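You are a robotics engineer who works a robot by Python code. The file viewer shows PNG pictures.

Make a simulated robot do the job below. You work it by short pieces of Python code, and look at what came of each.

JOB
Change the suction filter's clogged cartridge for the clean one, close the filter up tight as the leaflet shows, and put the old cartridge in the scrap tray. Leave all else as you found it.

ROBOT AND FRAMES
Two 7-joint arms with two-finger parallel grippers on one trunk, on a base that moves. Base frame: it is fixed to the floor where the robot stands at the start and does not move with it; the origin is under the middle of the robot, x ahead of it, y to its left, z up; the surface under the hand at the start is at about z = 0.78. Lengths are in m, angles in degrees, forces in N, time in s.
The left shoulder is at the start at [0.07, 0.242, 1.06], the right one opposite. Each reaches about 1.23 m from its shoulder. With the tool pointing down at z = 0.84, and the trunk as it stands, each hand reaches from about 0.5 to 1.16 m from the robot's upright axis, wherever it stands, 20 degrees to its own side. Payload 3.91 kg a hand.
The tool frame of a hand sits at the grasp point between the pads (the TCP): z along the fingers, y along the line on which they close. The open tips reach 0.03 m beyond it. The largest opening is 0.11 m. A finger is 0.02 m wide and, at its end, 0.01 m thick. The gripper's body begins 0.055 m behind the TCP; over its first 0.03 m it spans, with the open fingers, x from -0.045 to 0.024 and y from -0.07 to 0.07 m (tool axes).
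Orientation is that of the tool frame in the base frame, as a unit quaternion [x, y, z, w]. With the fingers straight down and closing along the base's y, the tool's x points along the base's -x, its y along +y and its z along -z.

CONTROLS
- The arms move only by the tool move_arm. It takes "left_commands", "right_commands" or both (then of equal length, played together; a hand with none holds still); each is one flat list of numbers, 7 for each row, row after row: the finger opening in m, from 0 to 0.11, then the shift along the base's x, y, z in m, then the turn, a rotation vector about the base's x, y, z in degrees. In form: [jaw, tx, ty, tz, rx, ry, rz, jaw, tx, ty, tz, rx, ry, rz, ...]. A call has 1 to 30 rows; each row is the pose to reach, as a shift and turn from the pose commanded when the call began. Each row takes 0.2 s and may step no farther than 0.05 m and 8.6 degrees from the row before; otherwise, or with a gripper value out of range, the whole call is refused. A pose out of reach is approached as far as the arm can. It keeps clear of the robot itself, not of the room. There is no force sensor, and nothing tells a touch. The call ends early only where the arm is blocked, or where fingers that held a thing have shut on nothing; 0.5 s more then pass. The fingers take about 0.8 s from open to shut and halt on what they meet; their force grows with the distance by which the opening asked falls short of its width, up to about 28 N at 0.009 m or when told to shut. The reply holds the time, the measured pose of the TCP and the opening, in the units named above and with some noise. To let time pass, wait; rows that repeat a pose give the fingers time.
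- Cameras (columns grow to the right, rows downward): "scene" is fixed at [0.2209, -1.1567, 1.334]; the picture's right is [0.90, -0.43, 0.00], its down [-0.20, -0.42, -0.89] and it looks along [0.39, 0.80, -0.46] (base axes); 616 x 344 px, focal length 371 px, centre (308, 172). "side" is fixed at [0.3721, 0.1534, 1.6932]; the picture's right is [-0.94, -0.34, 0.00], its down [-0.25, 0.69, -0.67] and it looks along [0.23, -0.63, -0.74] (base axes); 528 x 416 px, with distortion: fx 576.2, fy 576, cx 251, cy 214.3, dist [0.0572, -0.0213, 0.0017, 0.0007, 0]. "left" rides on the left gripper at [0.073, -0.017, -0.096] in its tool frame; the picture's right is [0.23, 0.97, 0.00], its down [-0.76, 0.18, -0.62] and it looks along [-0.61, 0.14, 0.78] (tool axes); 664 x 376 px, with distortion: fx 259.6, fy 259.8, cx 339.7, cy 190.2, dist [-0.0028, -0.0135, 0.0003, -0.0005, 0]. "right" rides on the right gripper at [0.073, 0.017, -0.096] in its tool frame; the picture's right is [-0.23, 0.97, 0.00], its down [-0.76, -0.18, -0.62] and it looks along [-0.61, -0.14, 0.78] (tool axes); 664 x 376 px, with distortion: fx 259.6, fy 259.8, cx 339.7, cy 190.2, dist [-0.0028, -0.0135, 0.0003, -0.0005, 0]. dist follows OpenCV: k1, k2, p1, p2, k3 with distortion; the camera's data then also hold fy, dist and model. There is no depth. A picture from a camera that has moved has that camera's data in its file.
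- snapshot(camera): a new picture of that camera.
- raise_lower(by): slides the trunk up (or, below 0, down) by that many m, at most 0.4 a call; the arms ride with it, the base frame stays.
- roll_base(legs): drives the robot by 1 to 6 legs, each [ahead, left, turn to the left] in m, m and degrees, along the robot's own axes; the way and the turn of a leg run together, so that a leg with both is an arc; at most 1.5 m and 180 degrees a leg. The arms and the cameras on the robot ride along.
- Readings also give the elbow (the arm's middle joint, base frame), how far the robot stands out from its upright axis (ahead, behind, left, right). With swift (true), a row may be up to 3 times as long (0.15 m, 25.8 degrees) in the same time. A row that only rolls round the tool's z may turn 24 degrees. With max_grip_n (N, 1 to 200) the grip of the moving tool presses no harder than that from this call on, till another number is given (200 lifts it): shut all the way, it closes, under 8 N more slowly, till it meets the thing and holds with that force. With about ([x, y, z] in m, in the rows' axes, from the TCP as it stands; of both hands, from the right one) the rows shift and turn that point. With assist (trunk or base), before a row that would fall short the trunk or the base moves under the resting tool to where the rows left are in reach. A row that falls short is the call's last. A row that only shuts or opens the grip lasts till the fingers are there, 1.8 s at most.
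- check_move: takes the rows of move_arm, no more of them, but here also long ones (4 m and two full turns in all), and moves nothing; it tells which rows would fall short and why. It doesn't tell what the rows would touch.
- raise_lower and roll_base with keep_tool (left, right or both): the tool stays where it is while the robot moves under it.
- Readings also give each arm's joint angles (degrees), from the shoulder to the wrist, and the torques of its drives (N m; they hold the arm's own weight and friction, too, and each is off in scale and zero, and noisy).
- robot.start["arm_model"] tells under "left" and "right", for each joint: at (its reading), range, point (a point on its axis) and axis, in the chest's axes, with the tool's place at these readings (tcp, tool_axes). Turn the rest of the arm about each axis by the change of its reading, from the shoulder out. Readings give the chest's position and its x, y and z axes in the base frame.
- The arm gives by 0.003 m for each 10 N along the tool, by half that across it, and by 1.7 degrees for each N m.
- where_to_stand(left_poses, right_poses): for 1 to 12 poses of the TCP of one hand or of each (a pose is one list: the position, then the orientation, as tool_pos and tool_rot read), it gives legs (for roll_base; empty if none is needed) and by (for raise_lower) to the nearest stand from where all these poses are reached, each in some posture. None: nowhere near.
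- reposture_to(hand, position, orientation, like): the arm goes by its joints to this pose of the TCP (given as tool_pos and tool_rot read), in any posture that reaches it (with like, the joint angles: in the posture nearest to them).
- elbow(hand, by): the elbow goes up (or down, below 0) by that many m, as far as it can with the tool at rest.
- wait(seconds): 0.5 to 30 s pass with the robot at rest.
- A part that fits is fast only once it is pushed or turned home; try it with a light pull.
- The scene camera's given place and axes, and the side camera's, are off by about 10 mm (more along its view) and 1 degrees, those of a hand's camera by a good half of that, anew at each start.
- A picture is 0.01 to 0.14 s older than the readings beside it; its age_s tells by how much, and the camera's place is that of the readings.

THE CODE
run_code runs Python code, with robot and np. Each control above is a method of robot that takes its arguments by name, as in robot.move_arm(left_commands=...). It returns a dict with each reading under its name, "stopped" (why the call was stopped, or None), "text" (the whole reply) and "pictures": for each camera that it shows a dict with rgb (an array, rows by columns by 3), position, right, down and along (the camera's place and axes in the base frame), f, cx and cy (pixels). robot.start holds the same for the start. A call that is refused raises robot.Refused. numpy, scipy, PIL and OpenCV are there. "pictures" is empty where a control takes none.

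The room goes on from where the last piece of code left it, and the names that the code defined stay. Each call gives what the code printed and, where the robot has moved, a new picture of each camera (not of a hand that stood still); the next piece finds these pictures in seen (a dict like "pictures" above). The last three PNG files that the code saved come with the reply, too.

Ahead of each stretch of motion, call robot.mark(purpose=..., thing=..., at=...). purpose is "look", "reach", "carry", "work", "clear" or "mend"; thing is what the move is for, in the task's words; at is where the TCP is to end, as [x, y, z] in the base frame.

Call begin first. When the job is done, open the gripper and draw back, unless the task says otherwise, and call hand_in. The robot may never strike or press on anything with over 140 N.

Request:
begin()

```text
The code runs in /workdir/runs/start0.
clock: 0.0
left_tool_pos: [0.64, -0.0383, 1.2259]
left_tool_rot: [0.0, 1.0, 0.001, 0.001]
left_grip_width: 0.1103
left_joint angles: [103.6, 21.6, -65.8, 100.9, -70.7, 115.2, -93.7]
left_joint torques: [49.59, 4.2, 8.29, -3.92, 0.06, -0.26, 0.64]
left_elbow: [0.5696, 0.4095, 1.1982]
right_tool_pos: [0.5758, -0.6048, 1.1996]
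right_tool_rot: [0.0, 1.0, 0.0, 0.0]
right_grip_width: 0.11
right_joint angles: [150.0, 79.0, -119.3, 104.3, 107.9, -115.8, 26.5]
right_joint torques: [24.07, -29.54, 13.47, -3.69, 0.16, -0.44, -0.01]
right_elbow: [0.1512, -0.766, 1.168]
trunk travel left (down, up): [-0.505, 0.435]
robot x, y, heading: [0.0033, -0.0012, -0.1]
stands out: [0.696, 0.27, 0.492, 0.855]
chest position: [0.0078, -0.0047, 1.0592]
chest axes: [[1.0, 0.0, -0.008], [0.0, 1.0, 0.004], [0.008, -0.004, 1.0]]
at 0 s; pictures: scene, right, left, side
```

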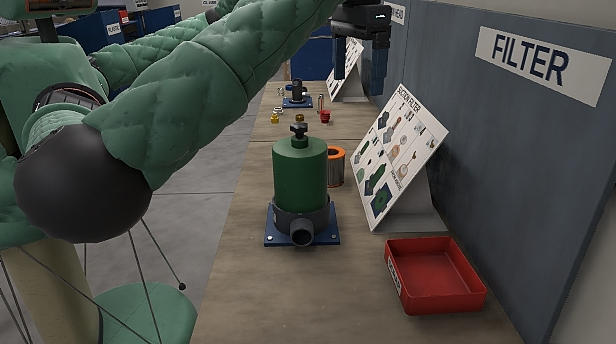

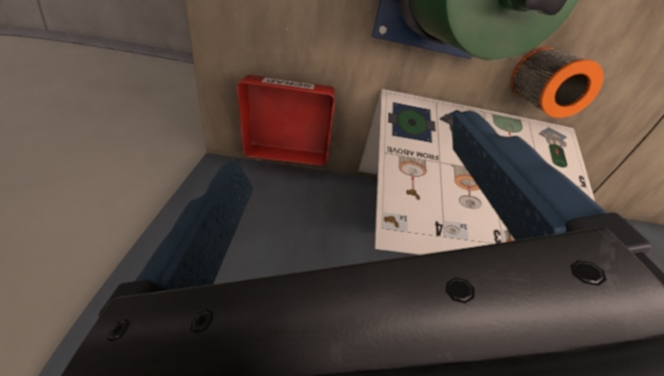

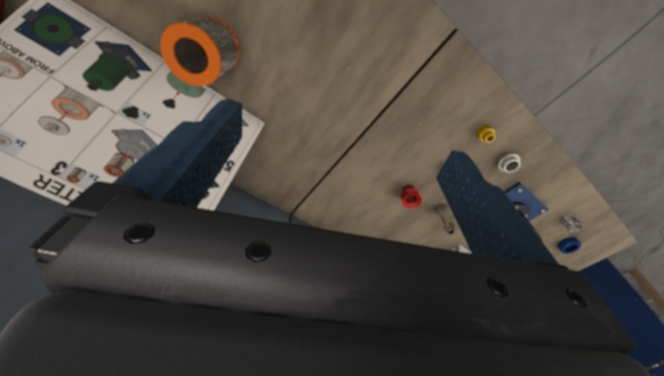

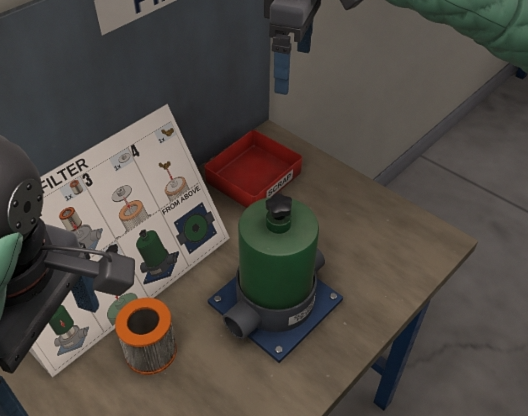

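```python
from PIL import Image
import cv2, json
S=robot.start
print(S.keys())
print(S['arm_model'])
P=S['pictures']
for k,v in P.items():
    print(k,{a:(b if a!='rgb' else b.shape) for a,b in v.items()})
def up(img,name,box=None,s=3,rot=0):
    im=Image.fromarray(np.asarray(img).astype(np.uint8))
    if box: im=im.crop(box)
    im=im.resize((int(im.width*s),int(im.height*s)),Image.LANCZOS)
    if rot: im=im.rotate(rot,expand=True)
    im.save(name)
up(P['scene']['rgb'],'a.png',(240,60,500,330),4)
up(P['side']['rgb'],'b.png',(0,80,360,400),4)
up(P['right']['rgb'],'c.png',(340,0,640,270),4,180)
```

```text
dict_keys(['stopped', 'text', 'clock', 'left_tool_pos', 'left_tool_rot', 'left_grip_width', 'left_joint angles', 'left_joint torques', 'left_elbow', 'right_tool_pos', 'right_tool_rot', 'right_grip_width', 'right_joint angles', 'right_joint torques', 'right_elbow', 'trunk travel left (down, up)', 'robot x, y, heading', 'stands out', 'chest position', 'chest axes', 'pictures', 'arm_model'])
{'left': {'at': [103.65, 21.62, -65.76, 100.89, -70.7, 115.16, -93.69], 'range': [[-66.0, 170.0], [-23.0, 147.0], [-147.0, 147.0], [2.0, 144.0], [-164.0, 164.0], [-115.0, 115.0], [-172.0, 172.0]], 'point': [[0.0615, 0.1601, 0.0006], [0.0615, 0.2467, 0.0003], [0.2078, 0.3066, 0.0368], [0.5575, 0.415, 0.14], [0.6001, 0.2787, 0.2206], [0.6175, -0.0269, 0.3673], [0.6184, -0.0273, 0.3123]], 'axis': [[0.0, -1.0, 0.004], [-0.2437, 0.0038, 0.9698], [-0.9016, -0.3693, -0.2251], [0.3689, -0.385, -0.846], [-0.0513, 0.9004, -0.4321], [0.9978, 0.0642, 0.0152], [-0.0157, 0.0068, 0.9999]], 'slides': [False, False, False, False, False, False, False], 'tcp': [0.6205, -0.0282, 0.1773], 'tool_axes': [[-0.9999, 0.0001, -0.0157], [0.0002, 1.0, -0.0068], [0.0157, -0.0068, -0.9999]]}, 'right': {'at': [149.97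, 78.95, -119.28, 104.27, 107.94, -115.83, 26.52], 'range': [[-66.0, 170.0], [-23.0, 147.0], [-147.0, 147.0], [2.0, 144.0], [-164.0, 164.0], [-115.0, 115.0], [-172.0, 172.0]], 'point': [[0.0615, -0.1517, 0.0018], [0.0615, -0.2383, 0.0022], [0.0768, -0.3974, 0.0298], [0.1441, -0.7625, 0.1131], [0.2828, -0.7314, 0.1949], [0.5538, -0.5937, 0.3459], [0.5546, -0.5941, 0.2909]], 'axis': [[0.0, -1.0, 0.004], [0.8697, -0.002, -0.4935], [0.0945, -0.9808, 0.1705], [-0.5217, 0.0971, 0.8476], [0.7984, 0.4056, 0.445], [0.4467, -0.8946, 0.0141], [0.0155, -0.0079, -0.9998]], 'slides': [False, False, False, False, False, False, False], 'tcp': [0.5567, -0.5952, 0.1559], 'tool_axes': [[-0.9999, -0.0004, -0.0155], [-0.0003, 1.0, -0.008], [0.0155, -0.0079, -0.9998]]}}
scene {'position': array([ 0.2209, -1.1567,  1.334 ]), 'right': array([ 0.9007, -0.4344,  0.    ]), 'down': array([-0.2006, -0.4159, -0.887 ]), 'along': array([ 0.3854,  0.7989, -0.4617]), 'f': 371.3, 'cx': 308.0, 'cy': 172.0, 'age_s': 0.049, 'rgb': (344, 616, 3)}
right {'position': array([ 0.5047, -0.5887,  1.2955]), 'right': array([ 0.2268,  0.9739, -0.0012]), 'down': array([ 0.7634, -0.177 ,  0.6212]), 'along': array([ 0.6047, -0.1417, -0.7837]), 'f': 259.6, 'cx': 339.7, 'cy': 190.2, 'fy': 259.8, 'dist': array([-0.0028, -0.0135,  0.0003, -0.0005,  0.    ]), 'model': 'radial', 'age_s': 0.053, 'rgb': (376, 664, 3)}
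left {'position': array([ 0.5673, -0.0554,  1.322 ]), 'right': array([-0.2253,  0.9743,  0.0016]), 'down': array([0.7619, 0.1751, 0.6236]), 'along': array([ 0.6073,  0.1417, -0.7818]), 'f': 259.6, 'cx': 339.7, 'cy': 190.2, 'fy': 259.8, 'dist': array([-0.0028, -0.0135,  0.0003, -0.0005,  0.    ]), 'model': 'radial', 'age_s': 0.042, 'rgb': (376, 664, 3)}
side {'position': array([0.3721, 0.1534, 1.6932]), 'right': array([-0.9405, -0.3398,  0.    ]), 'down': array([-0.2511,  0.6948, -0.6739]), 'along': array([ 0.229 , -0.6338, -0.7388]), 'f': 576.2, 'cx': 251.0, 'cy': 214.3, 'fy': 576.0, 'dist': array([ 0.0572, -0.0213,  0.0017,  0.0007,  0.    ]), 'model': 'radial', 'age_s': 0.048, 'rgb': (416, 528, 3)}
at 0 s; pictures: a.png, b.png, c.png
```

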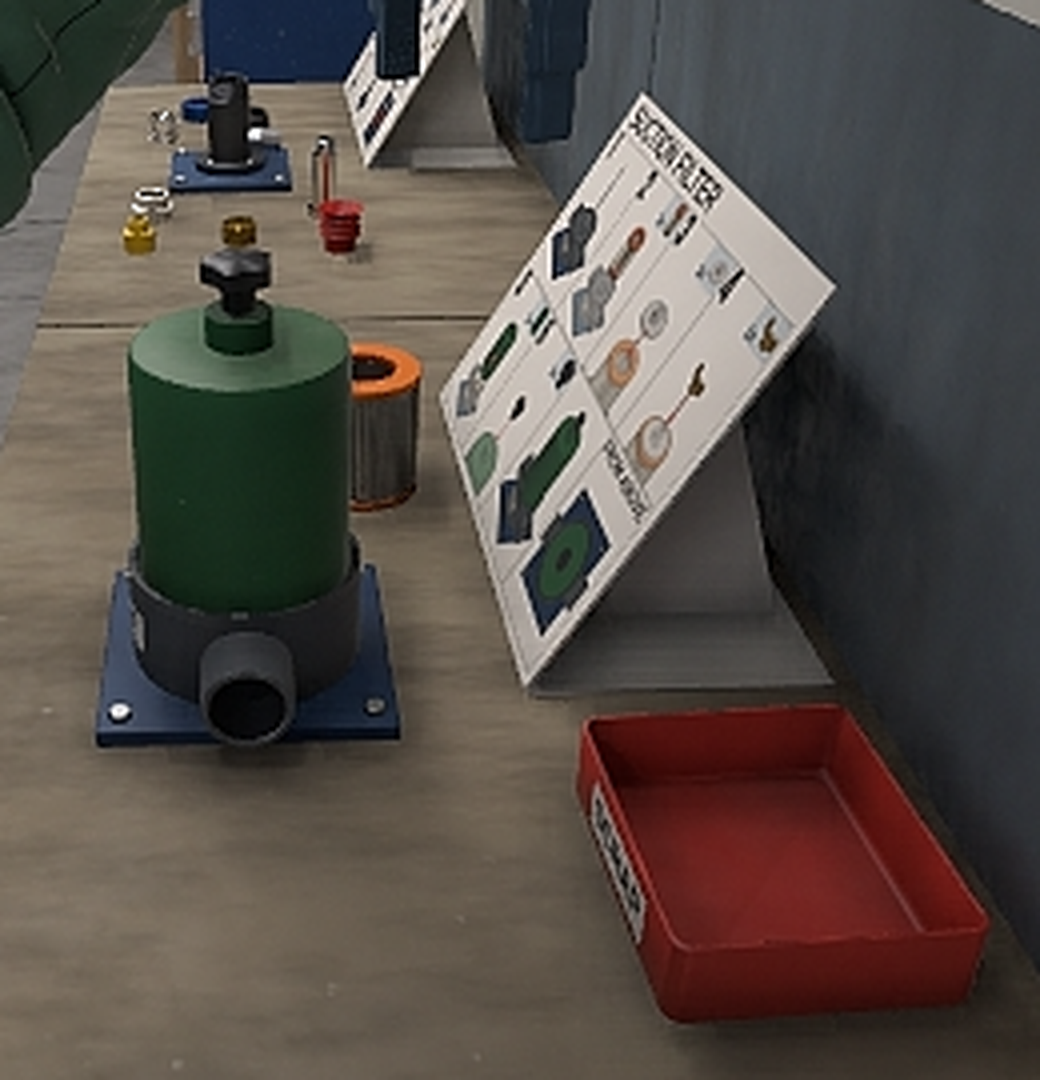

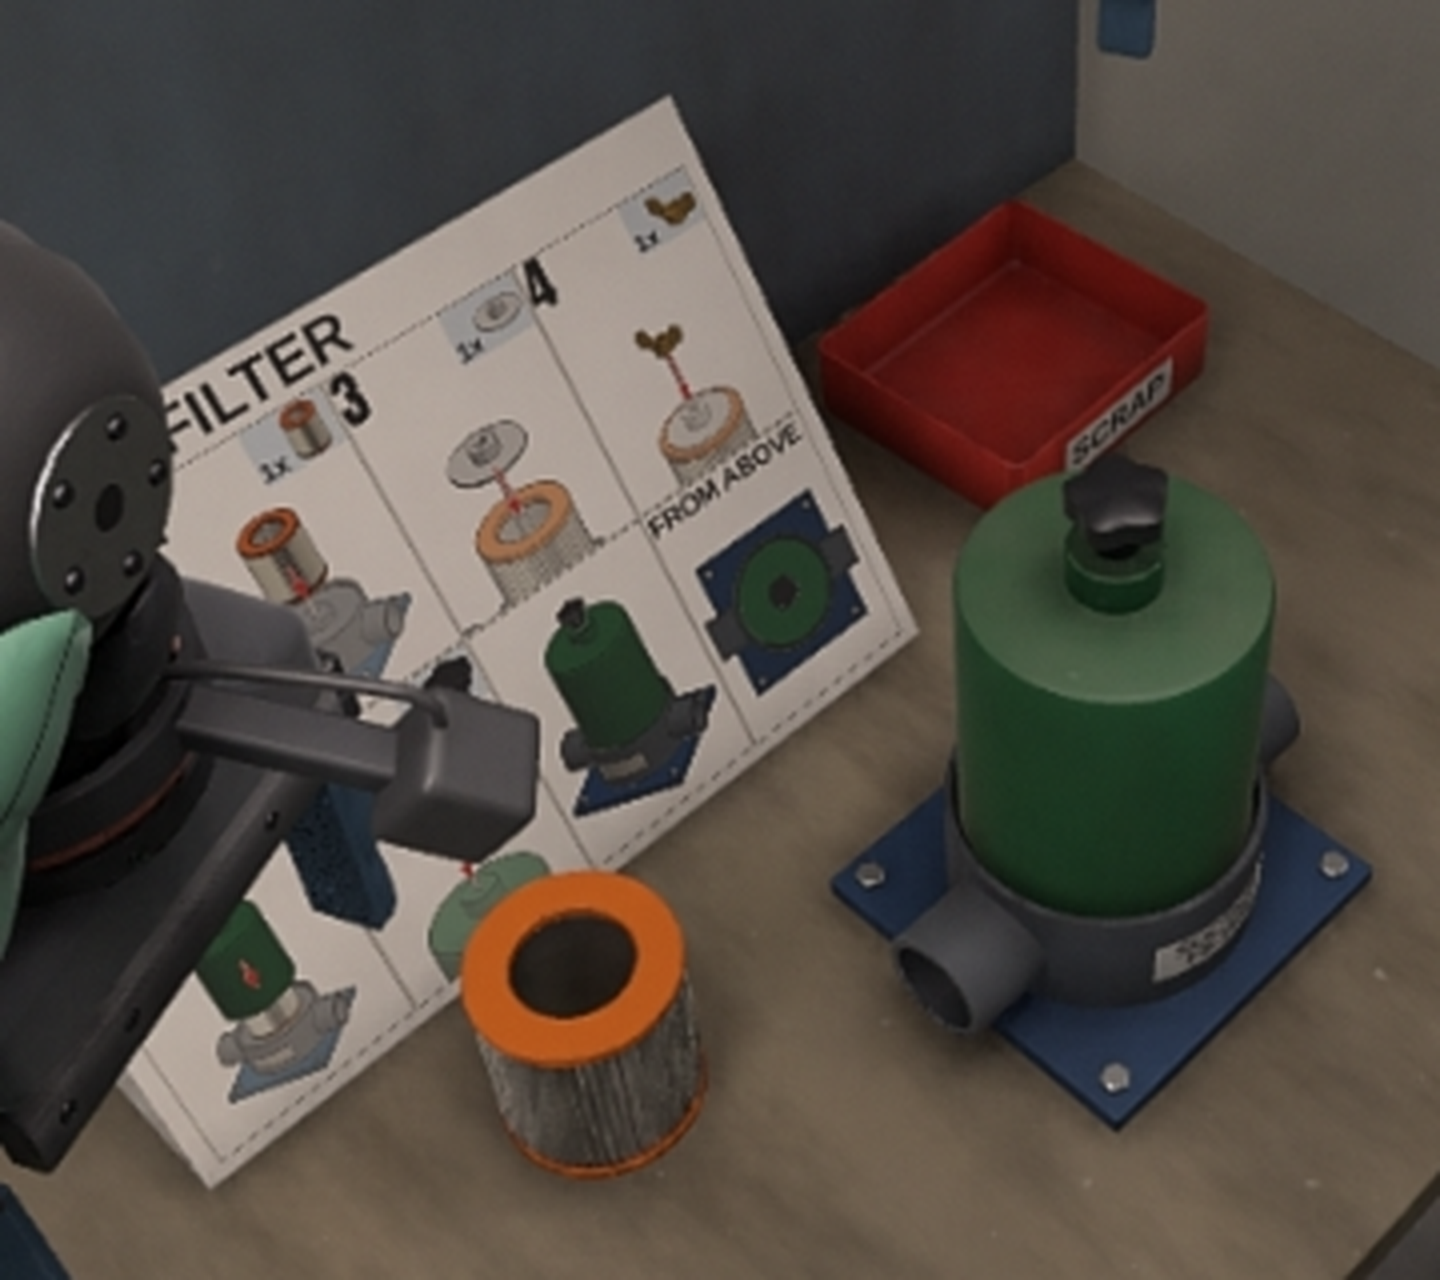

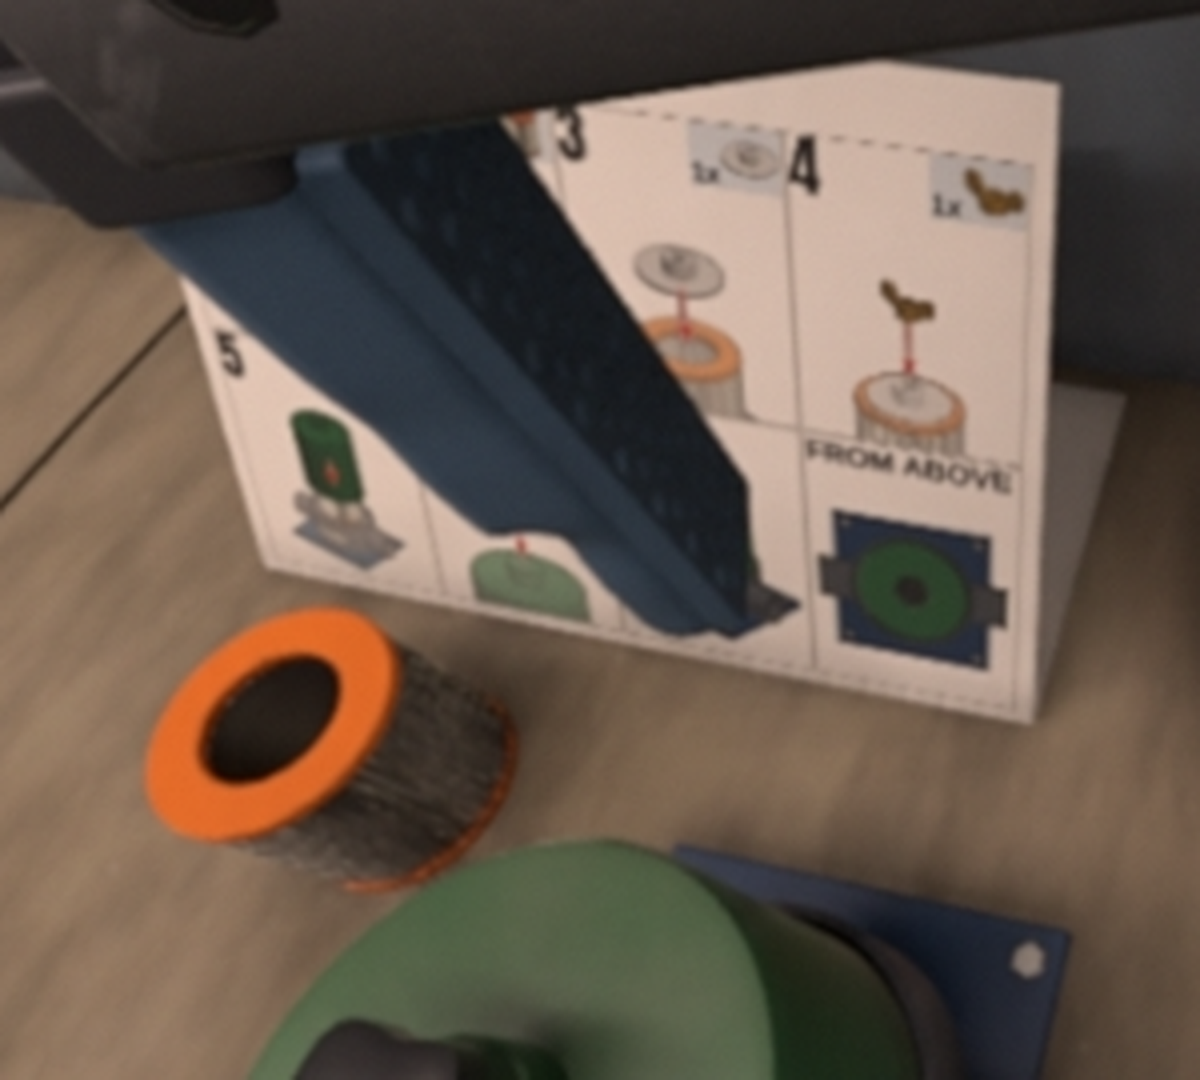

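```python
def snap(cam,n=6):
    ims=[];
    for i in range(n):
        r=robot.snapshot(camera=cam)
        p=r['pictures'][cam]; ims.append(np.asarray(p['rgb']).astype(float))
    q=dict(p); q['rgb']=np.mean(ims,0)
    return q
r=robot.snapshot(camera='side'); print(r.keys(), r['text'])
P0={c:snap(c,8) for c in ['scene','side','right','left']}
def grid(img,name,box,s=6,step=10,pts=None,gain=1.0):
    a=np.clip(np.asarray(img).astype(float)*gain,0,255).astype(np.uint8)
    im=Image.fromarray(a).crop(box)
    im=np.array(im.resize((im.width*s,im.height*s),Image.BICUBIC)).copy()
    x0,y0=box[:2]
    for x in range((x0+step-1)//step*step,box[2],step):
        X=int((x-x0+0.5)*s); cv2.line(im,(X,0),(X,8),(255,255,0),1); cv2.putText(im,str(x),(X-12,20),cv2.FONT_HERSHEY_SIMPLEX,0.38,(255,255,0),1)
        for y in range((y0+step-1)//step*step,box[3],step):
            Y=int((y-y0+0.5)*s); cv2.circle(im,(X,Y),1,(0,255,255),-1)
    for y in range((y0+step-1)//step*step,box[3],step):
        Y=int((y-y0+0.5)*s); cv2.line(im,(0,Y),(8,Y),(255,255,0),1); cv2.putText(im,str(y),(10,Y+4),cv2.FONT_HERSHEY_SIMPLEX,0.38,(255,255,0),1)
    if pts is not None:
        for p in np.asarray(pts).reshape(-1,2):
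            if np.all(np.isfinite(p)) and abs(p).max()<5000:
                cv2.circle(im,(int((p[0]-x0+0.5)*s),int((p[1]-y0+0.5)*s)),1,(255,0,255),-1)
    Image.fromarray(im).save(name)
grid(P0['scene']['rgb'],'a.png',(250,110,380,255),8,gain=1.4)
grid(P0['side']['rgb'],'b.png',(195,185,355,370),7,gain=1.4)
grid(P0['right']['rgb'],'c.png',(360,0,620,140),6,gain=1.3)
```

```text
dict_keys(['stopped', 'text', 'taken', 'pictures']) taken
at 0 s; pictures: a.png, b.png, c.png
```

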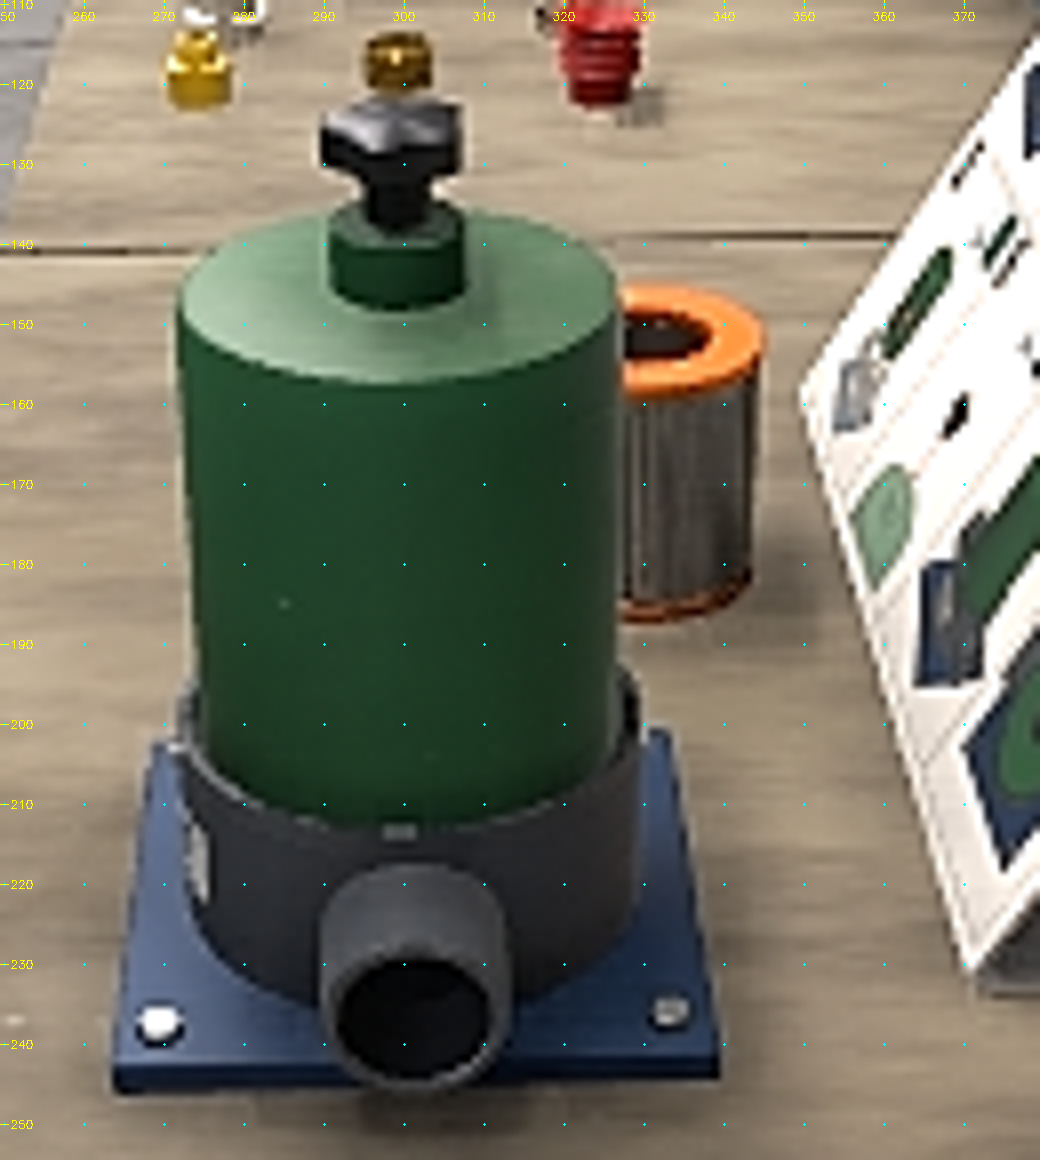

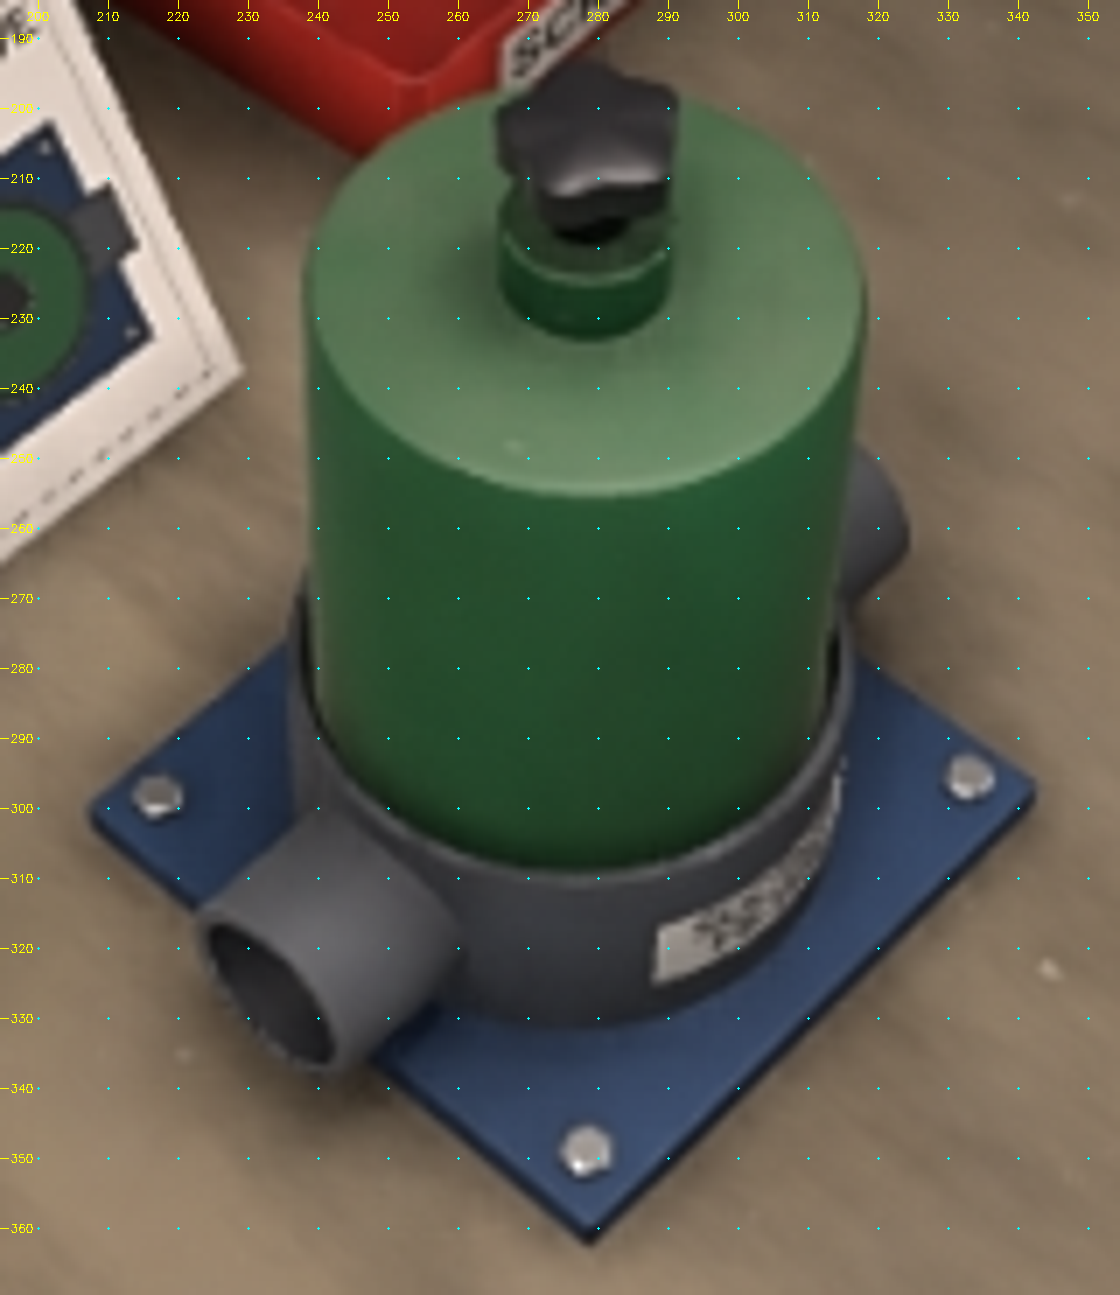

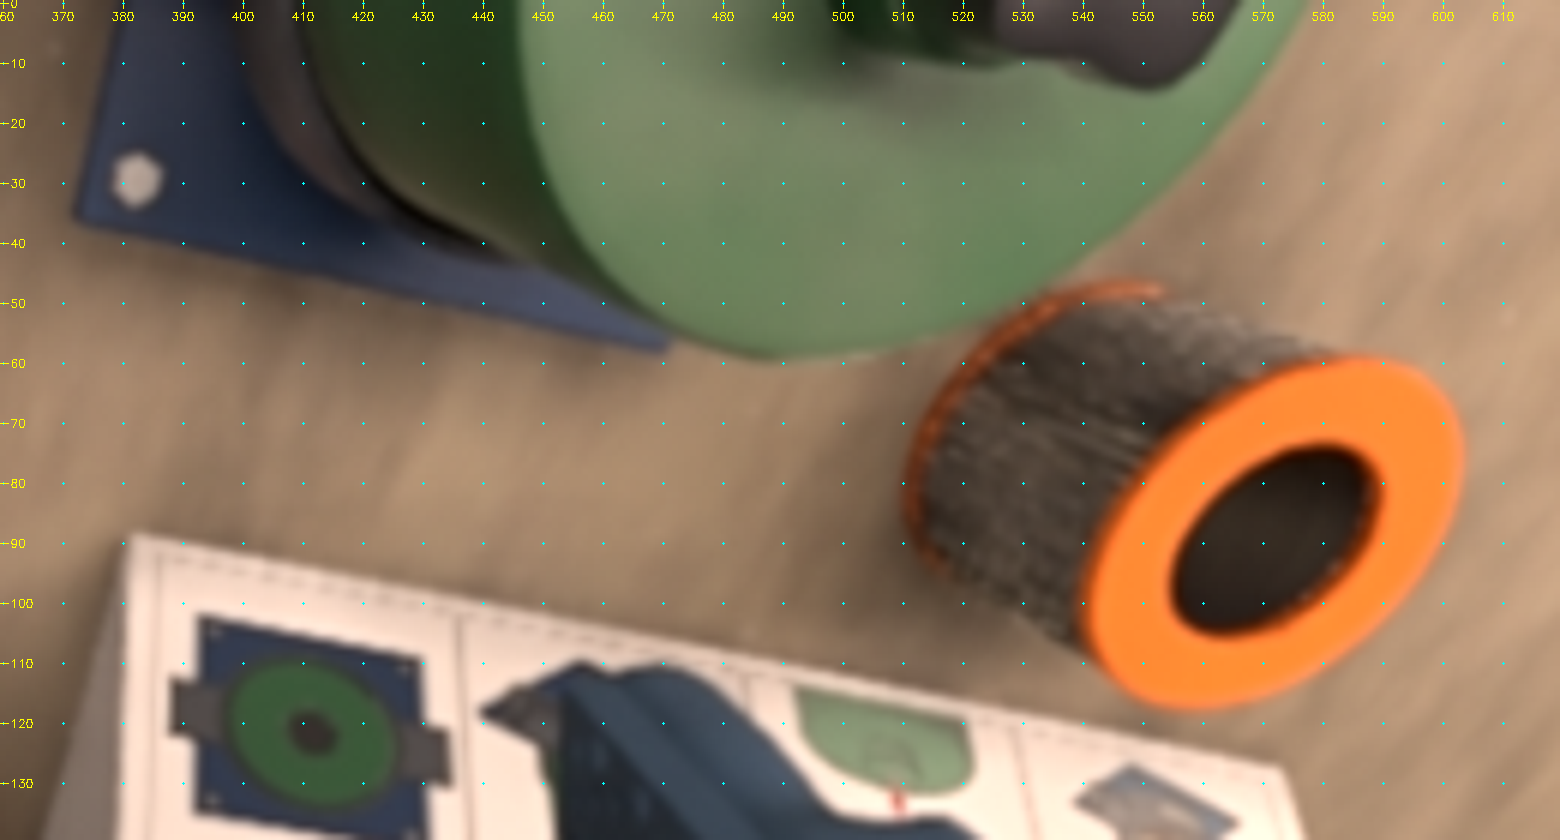

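```python
grid(P0['scene']['rgb'],'a.png',(335,70,505,325),5,gain=1.2)
grid(P0['side']['rgb'],'b.png',(30,90,320,390),4,gain=1.3)
grid(P0['left']['rgb'],'c.png',(0,0,300,230),5,gain=1.3)
```

```text
at 0 s; pictures: a.png, b.png, c.png
```

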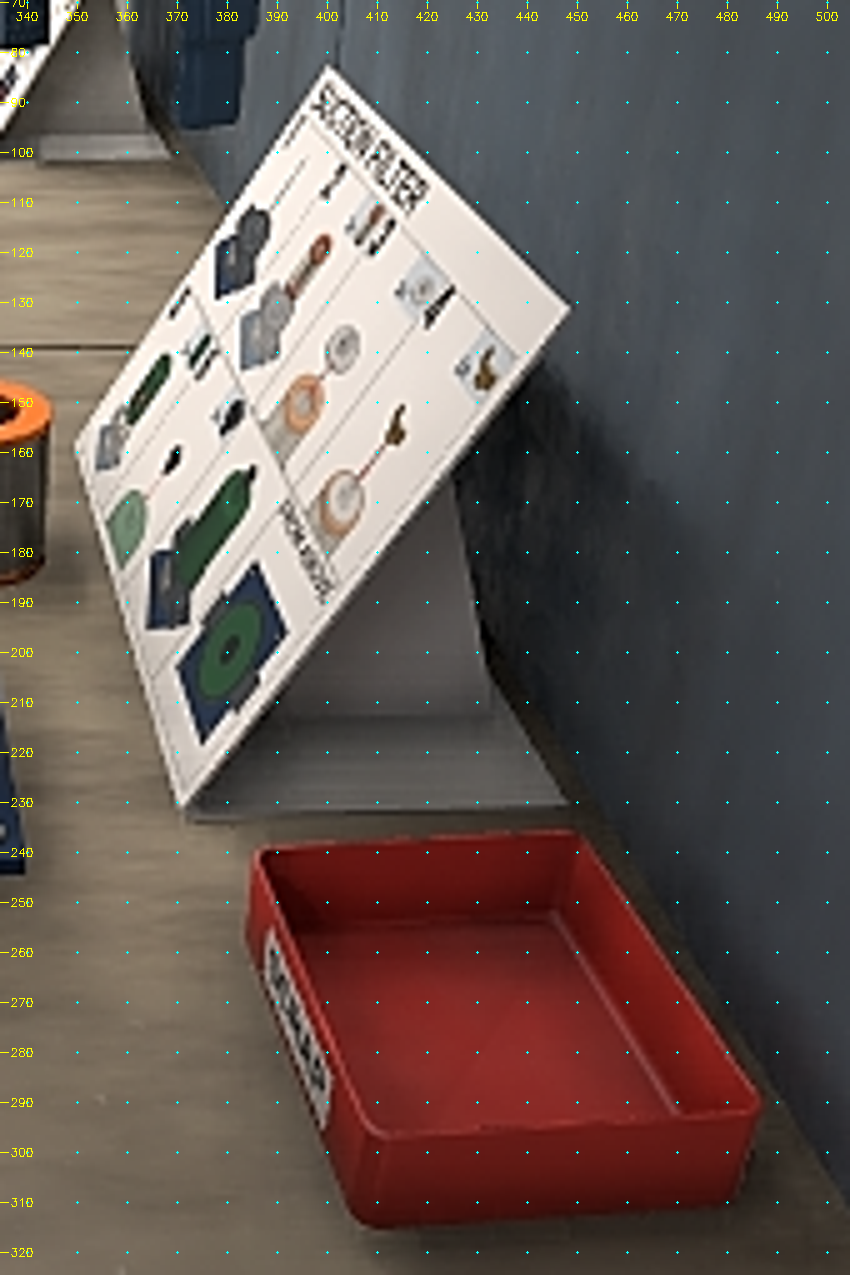

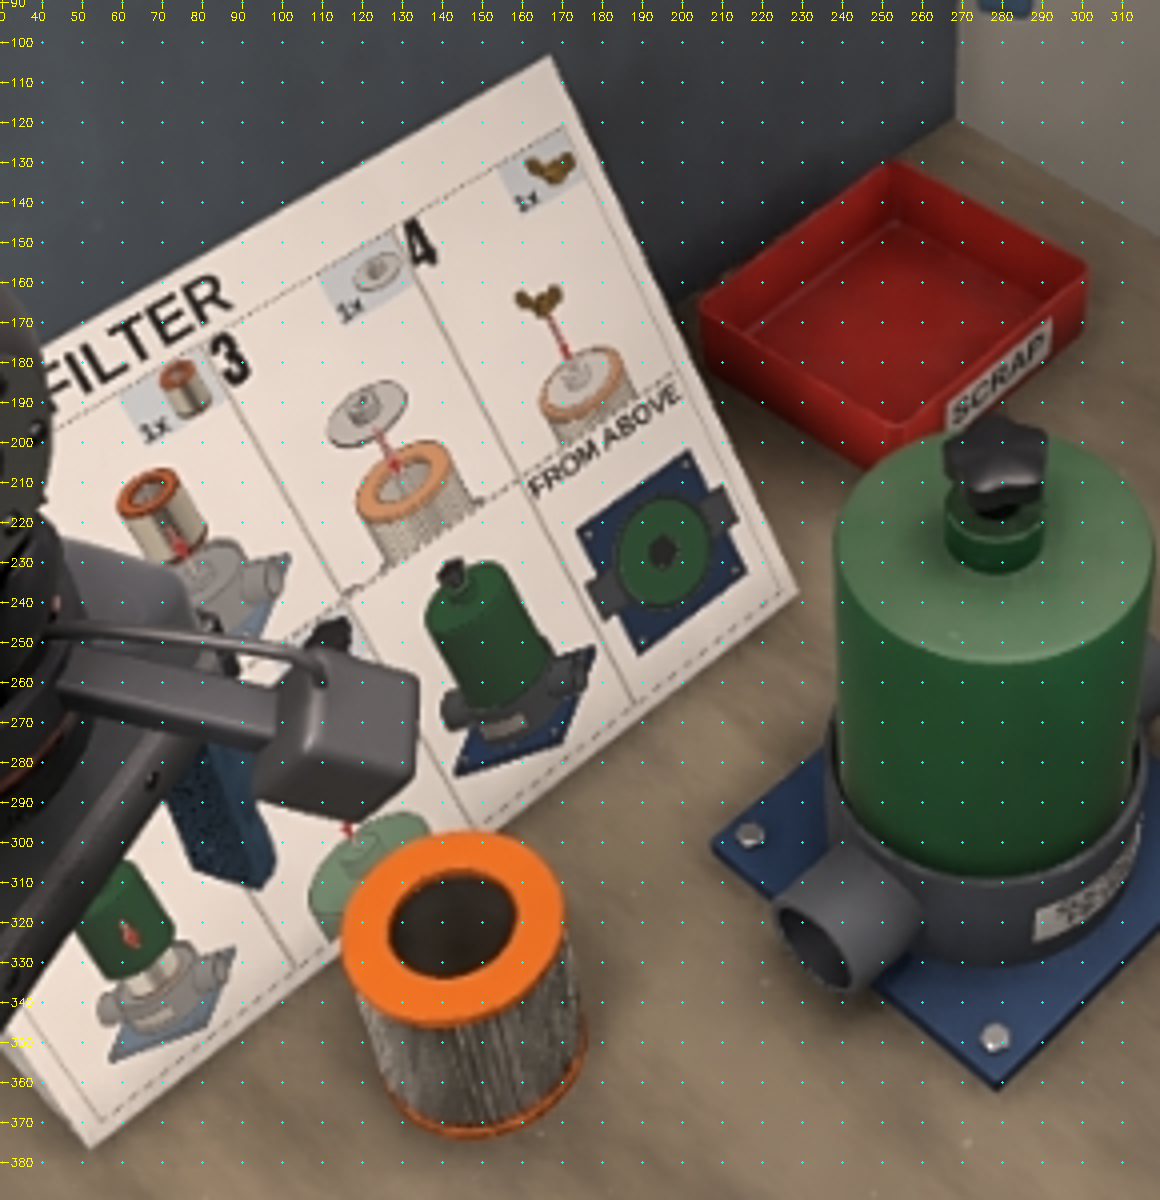

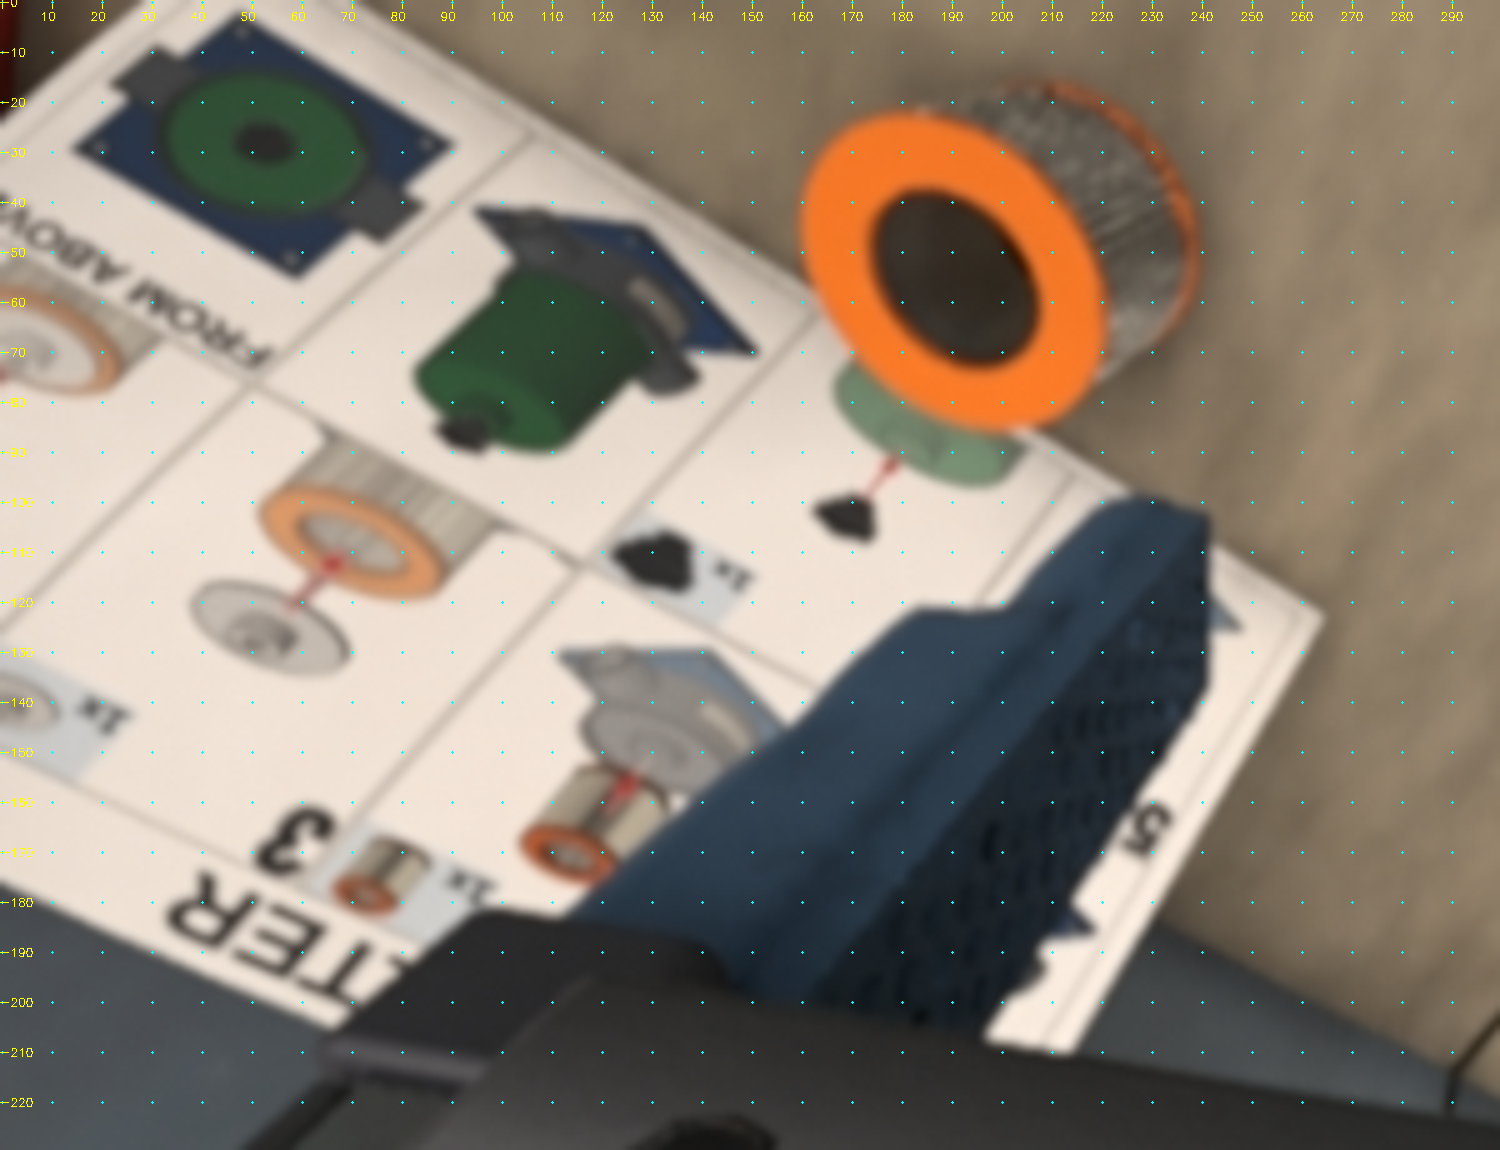

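```python
grid(P0['right']['rgb'],'a.png',(190,60,420,270),5,gain=1.2)
grid(P0['side']['rgb'],'b.png',(100,285,190,385),10,gain=1.3)
```

```text
at 0 s; pictures: a.png, b.png
```

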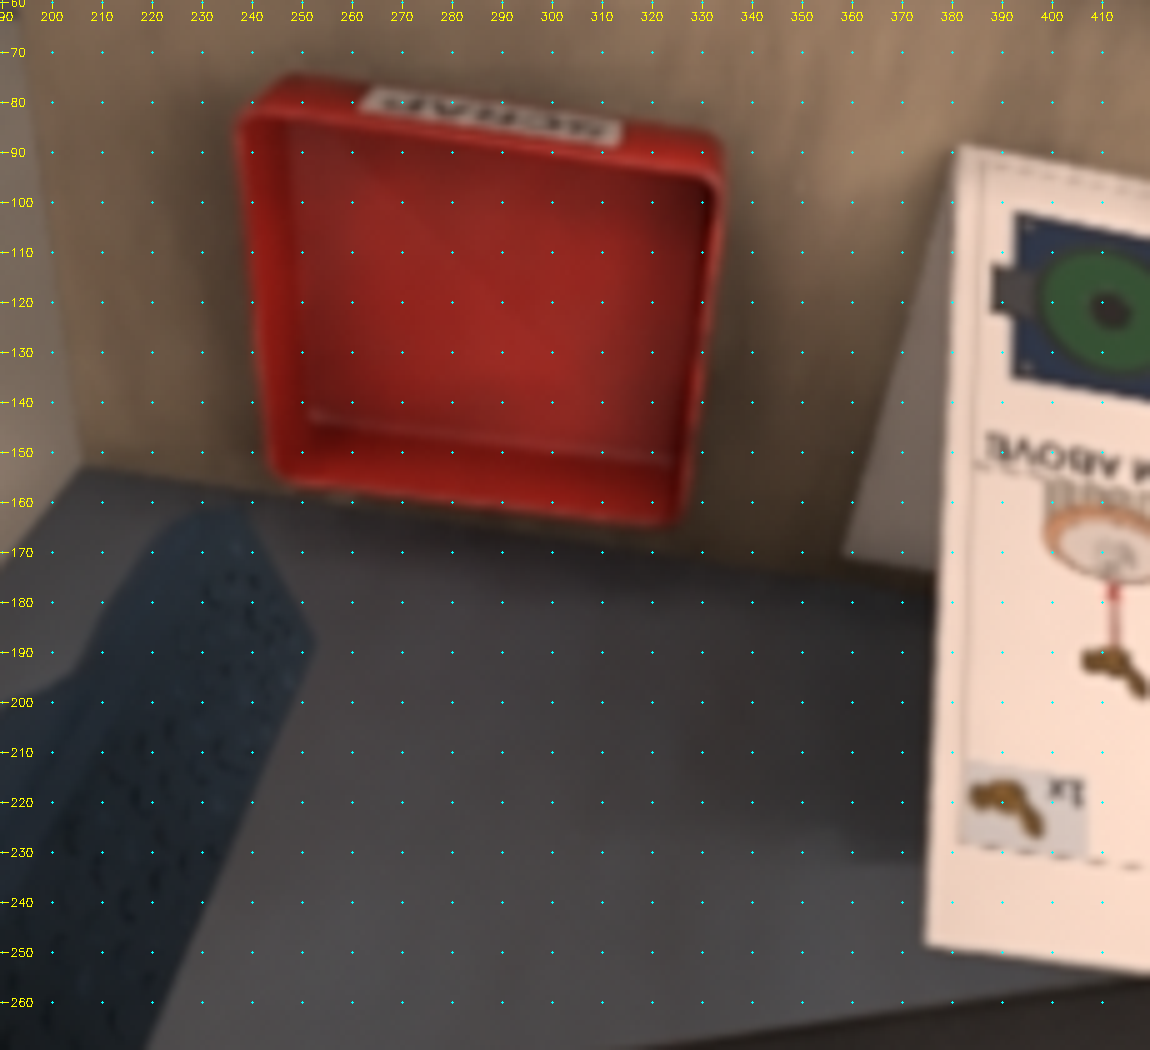

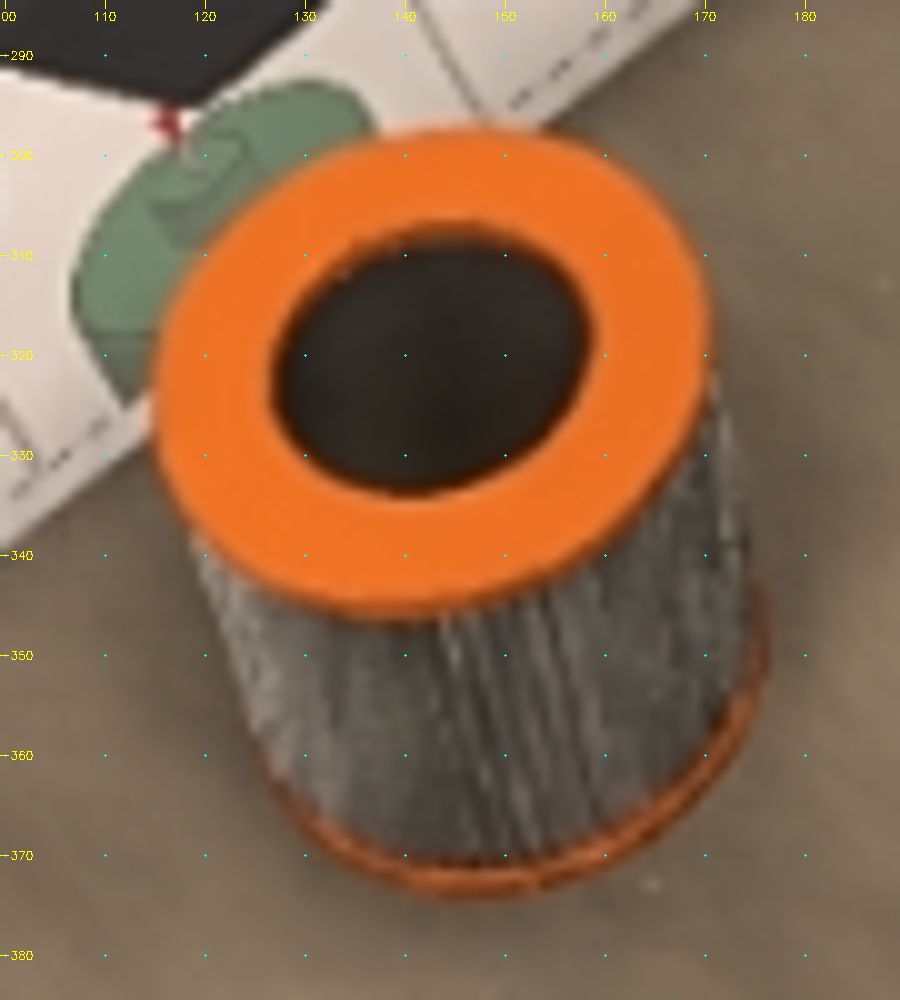

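```python
from scipy.spatial.transform import Rotation as Rot
from scipy.optimize import least_squares
CAL={c:np.zeros(6) for c in ['scene','side','right','left']}
def camRT(p,cal):
    R=np.array([p['right'],p['down'],p['along']]).T
    u,_,vt=np.linalg.svd(R); R=u@vt
    return R@Rot.from_rotvec(cal[3:]).as_matrix(), np.array(p['position'])+R@cal[:3]
def proj(p,X,cal=None):
    if cal is None: cal=CAL[p['cam']]
    R,t=camRT(p,cal); Y=(np.atleast_2d(X)-t)@R
    x=Y[:,0]/Y[:,2]; y=Y[:,1]/Y[:,2]
    d=p.get('dist',np.zeros(5)); r2=x*x+y*y; k=1+d[0]*r2+d[1]*r2*r2
    xd=x*k+2*d[2]*x*y+d[3]*(r2+2*x*x); yd=y*k+d[2]*(r2+2*y*y)+2*d[3]*x*y
    return np.stack([p['f']*xd+p['cx']-PO,p.get('fy',p['f'])*yd+p['cy']-PO],1)
PO=0.5
def ray(p,uv,cal=None):
    if cal is None: cal=CAL[p['cam']]
    R,t=camRT(p,cal)
    K=np.array([[p['f'],0,p['cx']-PO],[0,p.get('fy',p['f']),p['cy']-PO],[0,0,1]])
    n=cv2.undistortPoints(np.array(uv,float).reshape(-1,1,2),K,np.array(p.get('dist',np.zeros(5)),float)).reshape(-1,2)
    d=np.c_[n,np.ones(len(n))]@R.T
    return t,d/np.linalg.norm(d,axis=1)[:,None]
def onz(p,uv,z,cal=None):
    t,d=ray(p,uv,cal); return (t+d*((z-t[2])/d[:,2])[:,None]).squeeze()
def tri(*obs):
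    A=np.zeros((3,3));b=np.zeros(3)
    for p,uv in obs:
        t,d=ray(p,uv);d=d[0];M=np.eye(3)-np.outer(d,d);A+=M;b+=M@t
    return np.linalg.solve(A,b)
for c in P0: P0[c]['cam']=c
def snap(cam,n=6):
    ims=[];ps=[]
    for i in range(n):
        p=robot.snapshot(camera=cam)['pictures'][cam]; ims.append(np.asarray(p['rgb']).astype(float)); ps.append(p)
    q=dict(p); q['rgb']=np.mean(ims,0); q['cam']=cam
    for k in ['position','right','down','along']: q[k]=np.mean([x[k] for x in ps],0)
    return q
sc,sd,rt,lf=[P0[c] for c in ['scene','side','right','left']]
OBS={
'LBR':[(sc,(370.7,231)),(sd,(229.3,237.6)),(rt,(381.5,88.2))],
'LTR':[(sc,(448.6,131.2)),(sd,(167,103.3)),(rt,(374.5,248.6))],
'LBL':[(sc,(349.3,158.7)),(sd,(52,376.7)),(rt,(573.2,127.3)),(lf,(264.5,122.8))],
'FA':[(sc,(380.5,199.3)),(sd,(195,227.3)),(rt,(411.7,121.6)),(lf,(52.3,28.2))],
'cart':[(sc,(331,151.4)),(sd,(142.7,320.4)),(rt,(571.8,89.3)),(lf,(190.9,55.3))],
'bA':[(sc,(269.3,237.1)),(sd,(333,295.3))],
'bB':[(sc,(333.3,235.5)),(rt,(382.3,29.3))],
'cA':[(sc,(263.6,243)),(sd,(342.6,297))],
'cB':[(sc,(339.4,241.3)),(rt,(372.6,35.9))],
'cC':[(sc,(333,200.7)),(sd,(207.2,300.3)),(rt,(471,58))],
'cD':[(sc,(268.7,202.2)),(sd,(278.7,360.6))],
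'knob':[(sc,(298.6,124.8)),(sd,(278.8,202.3))],
}
def BA(OBS,verbose=True):
    names=list(OBS); cams=list(CAL)
    X0=np.array([tri(*OBS[n]) for n in names])
    def res(v):
        cal={c:v[6*i:6*i+6] for i,c in enumerate(cams)}; X=v[24:].reshape(-1,3); r=[]
        for n,x in zip(names,X):
            for p,uv in OBS[n]: r+=list((proj(p,x,cal[p['cam']])[0]-uv)/0.5)
        for c in cams:
            k=1 if c in('scene','side') else 0.55
            r+=list(cal[c][:3]/(np.array([.006,.006,.01])*k))+list(cal[c][3:]/(np.radians(.6)*k))
        return np.array(r)
    s=least_squares(res,np.r_[np.concatenate([CAL[c] for c in cams]),X0.ravel()],x_scale=0.01)
    for i,c in enumerate(cams): CAL[c]=s.x[6*i:6*i+6]
    X=s.x[24:].reshape(-1,3)
    if verbose:
        for c in cams: print(c,(CAL[c][:3]*1000).round(1),np.degrees(CAL[c][3:]).round(2))
        for n,x in zip(names,X): print(n,x.round(4),[np.round(proj(p,x)[0]-uv,1).tolist() for p,uv in OBS[n]])
    return dict(zip(names,X))
np.set_printoptions(suppress=True,precision=4,linewidth=150)
X=BA(OBS)
print((X['cA']+X['cC'])/2,(X['cB']+X['cD'])/2)
```

```text
scene [-0.9 -3.9 -3. ] [ 0.27 -0.81  0.37]
side [ 4.2  3.6 -3.3] [ 0.13 -0.19  0.42]
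right [-0.1 -2.6  2.9] [ 0.2  -0.07  0.3 ]
left [-1.8  3.2  1. ] [-0.06 -0.05 -0.44]
LBR [ 0.6713 -0.5456  0.7881] [[-0.2, 0.2], [-0.2, -0.2], [0.0, 0.0]]
LTR [ 0.8086 -0.6081  1.0479] [[0.0, -0.1], [-0.1, -0.1], [0.0, -0.2]]
LBL [ 0.8424 -0.162   0.7878] [[0.4, -0.2], [0.0, 0.0], [0.1, 0.1], [0.2, -0.3]]
FA [ 0.725  -0.5047  0.843 ] [[0.1, -0.1], [0.1, 0.2], [-0.0, 0.0], [-0.1, 0.1]]
cart [ 0.7095 -0.2622  0.8807] [[-0.9, 0.4], [0.0, -0.1], [-0.0, 0.2], [-0.1, 0.2]]
bA [ 0.4351 -0.4708  0.7981] [[-0.0, 0.0], [-0.0, -0.0]]
bB [ 0.5746 -0.5325  0.7982] [[0.1, -0.0], [0.0, -0.1]]
cA [ 0.4179 -0.4778  0.7914] [[-0.0, 0.0], [-0.0, -0.0]]
cB [ 0.5817 -0.5488  0.7899] [[-0.0, 0.0], [-0.0, 0.0]]
cC [ 0.6537 -0.3859  0.7926] [[-0.0, -0.1], [-0.2, -0.1], [-0.1, -0.2]]
cD [ 0.4904 -0.3135  0.7922] [[0.1, -0.0], [0.0, 0.0]]
knob [ 0.5356 -0.4326  1.0511] [[0.4, -0.2], [0.2, 0.2]]
[ 0.5358 -0.4318  0.792 ] [ 0.536  -0.4311  0.7911]
at 0 s; pictures: none, as the robot has not moved
```

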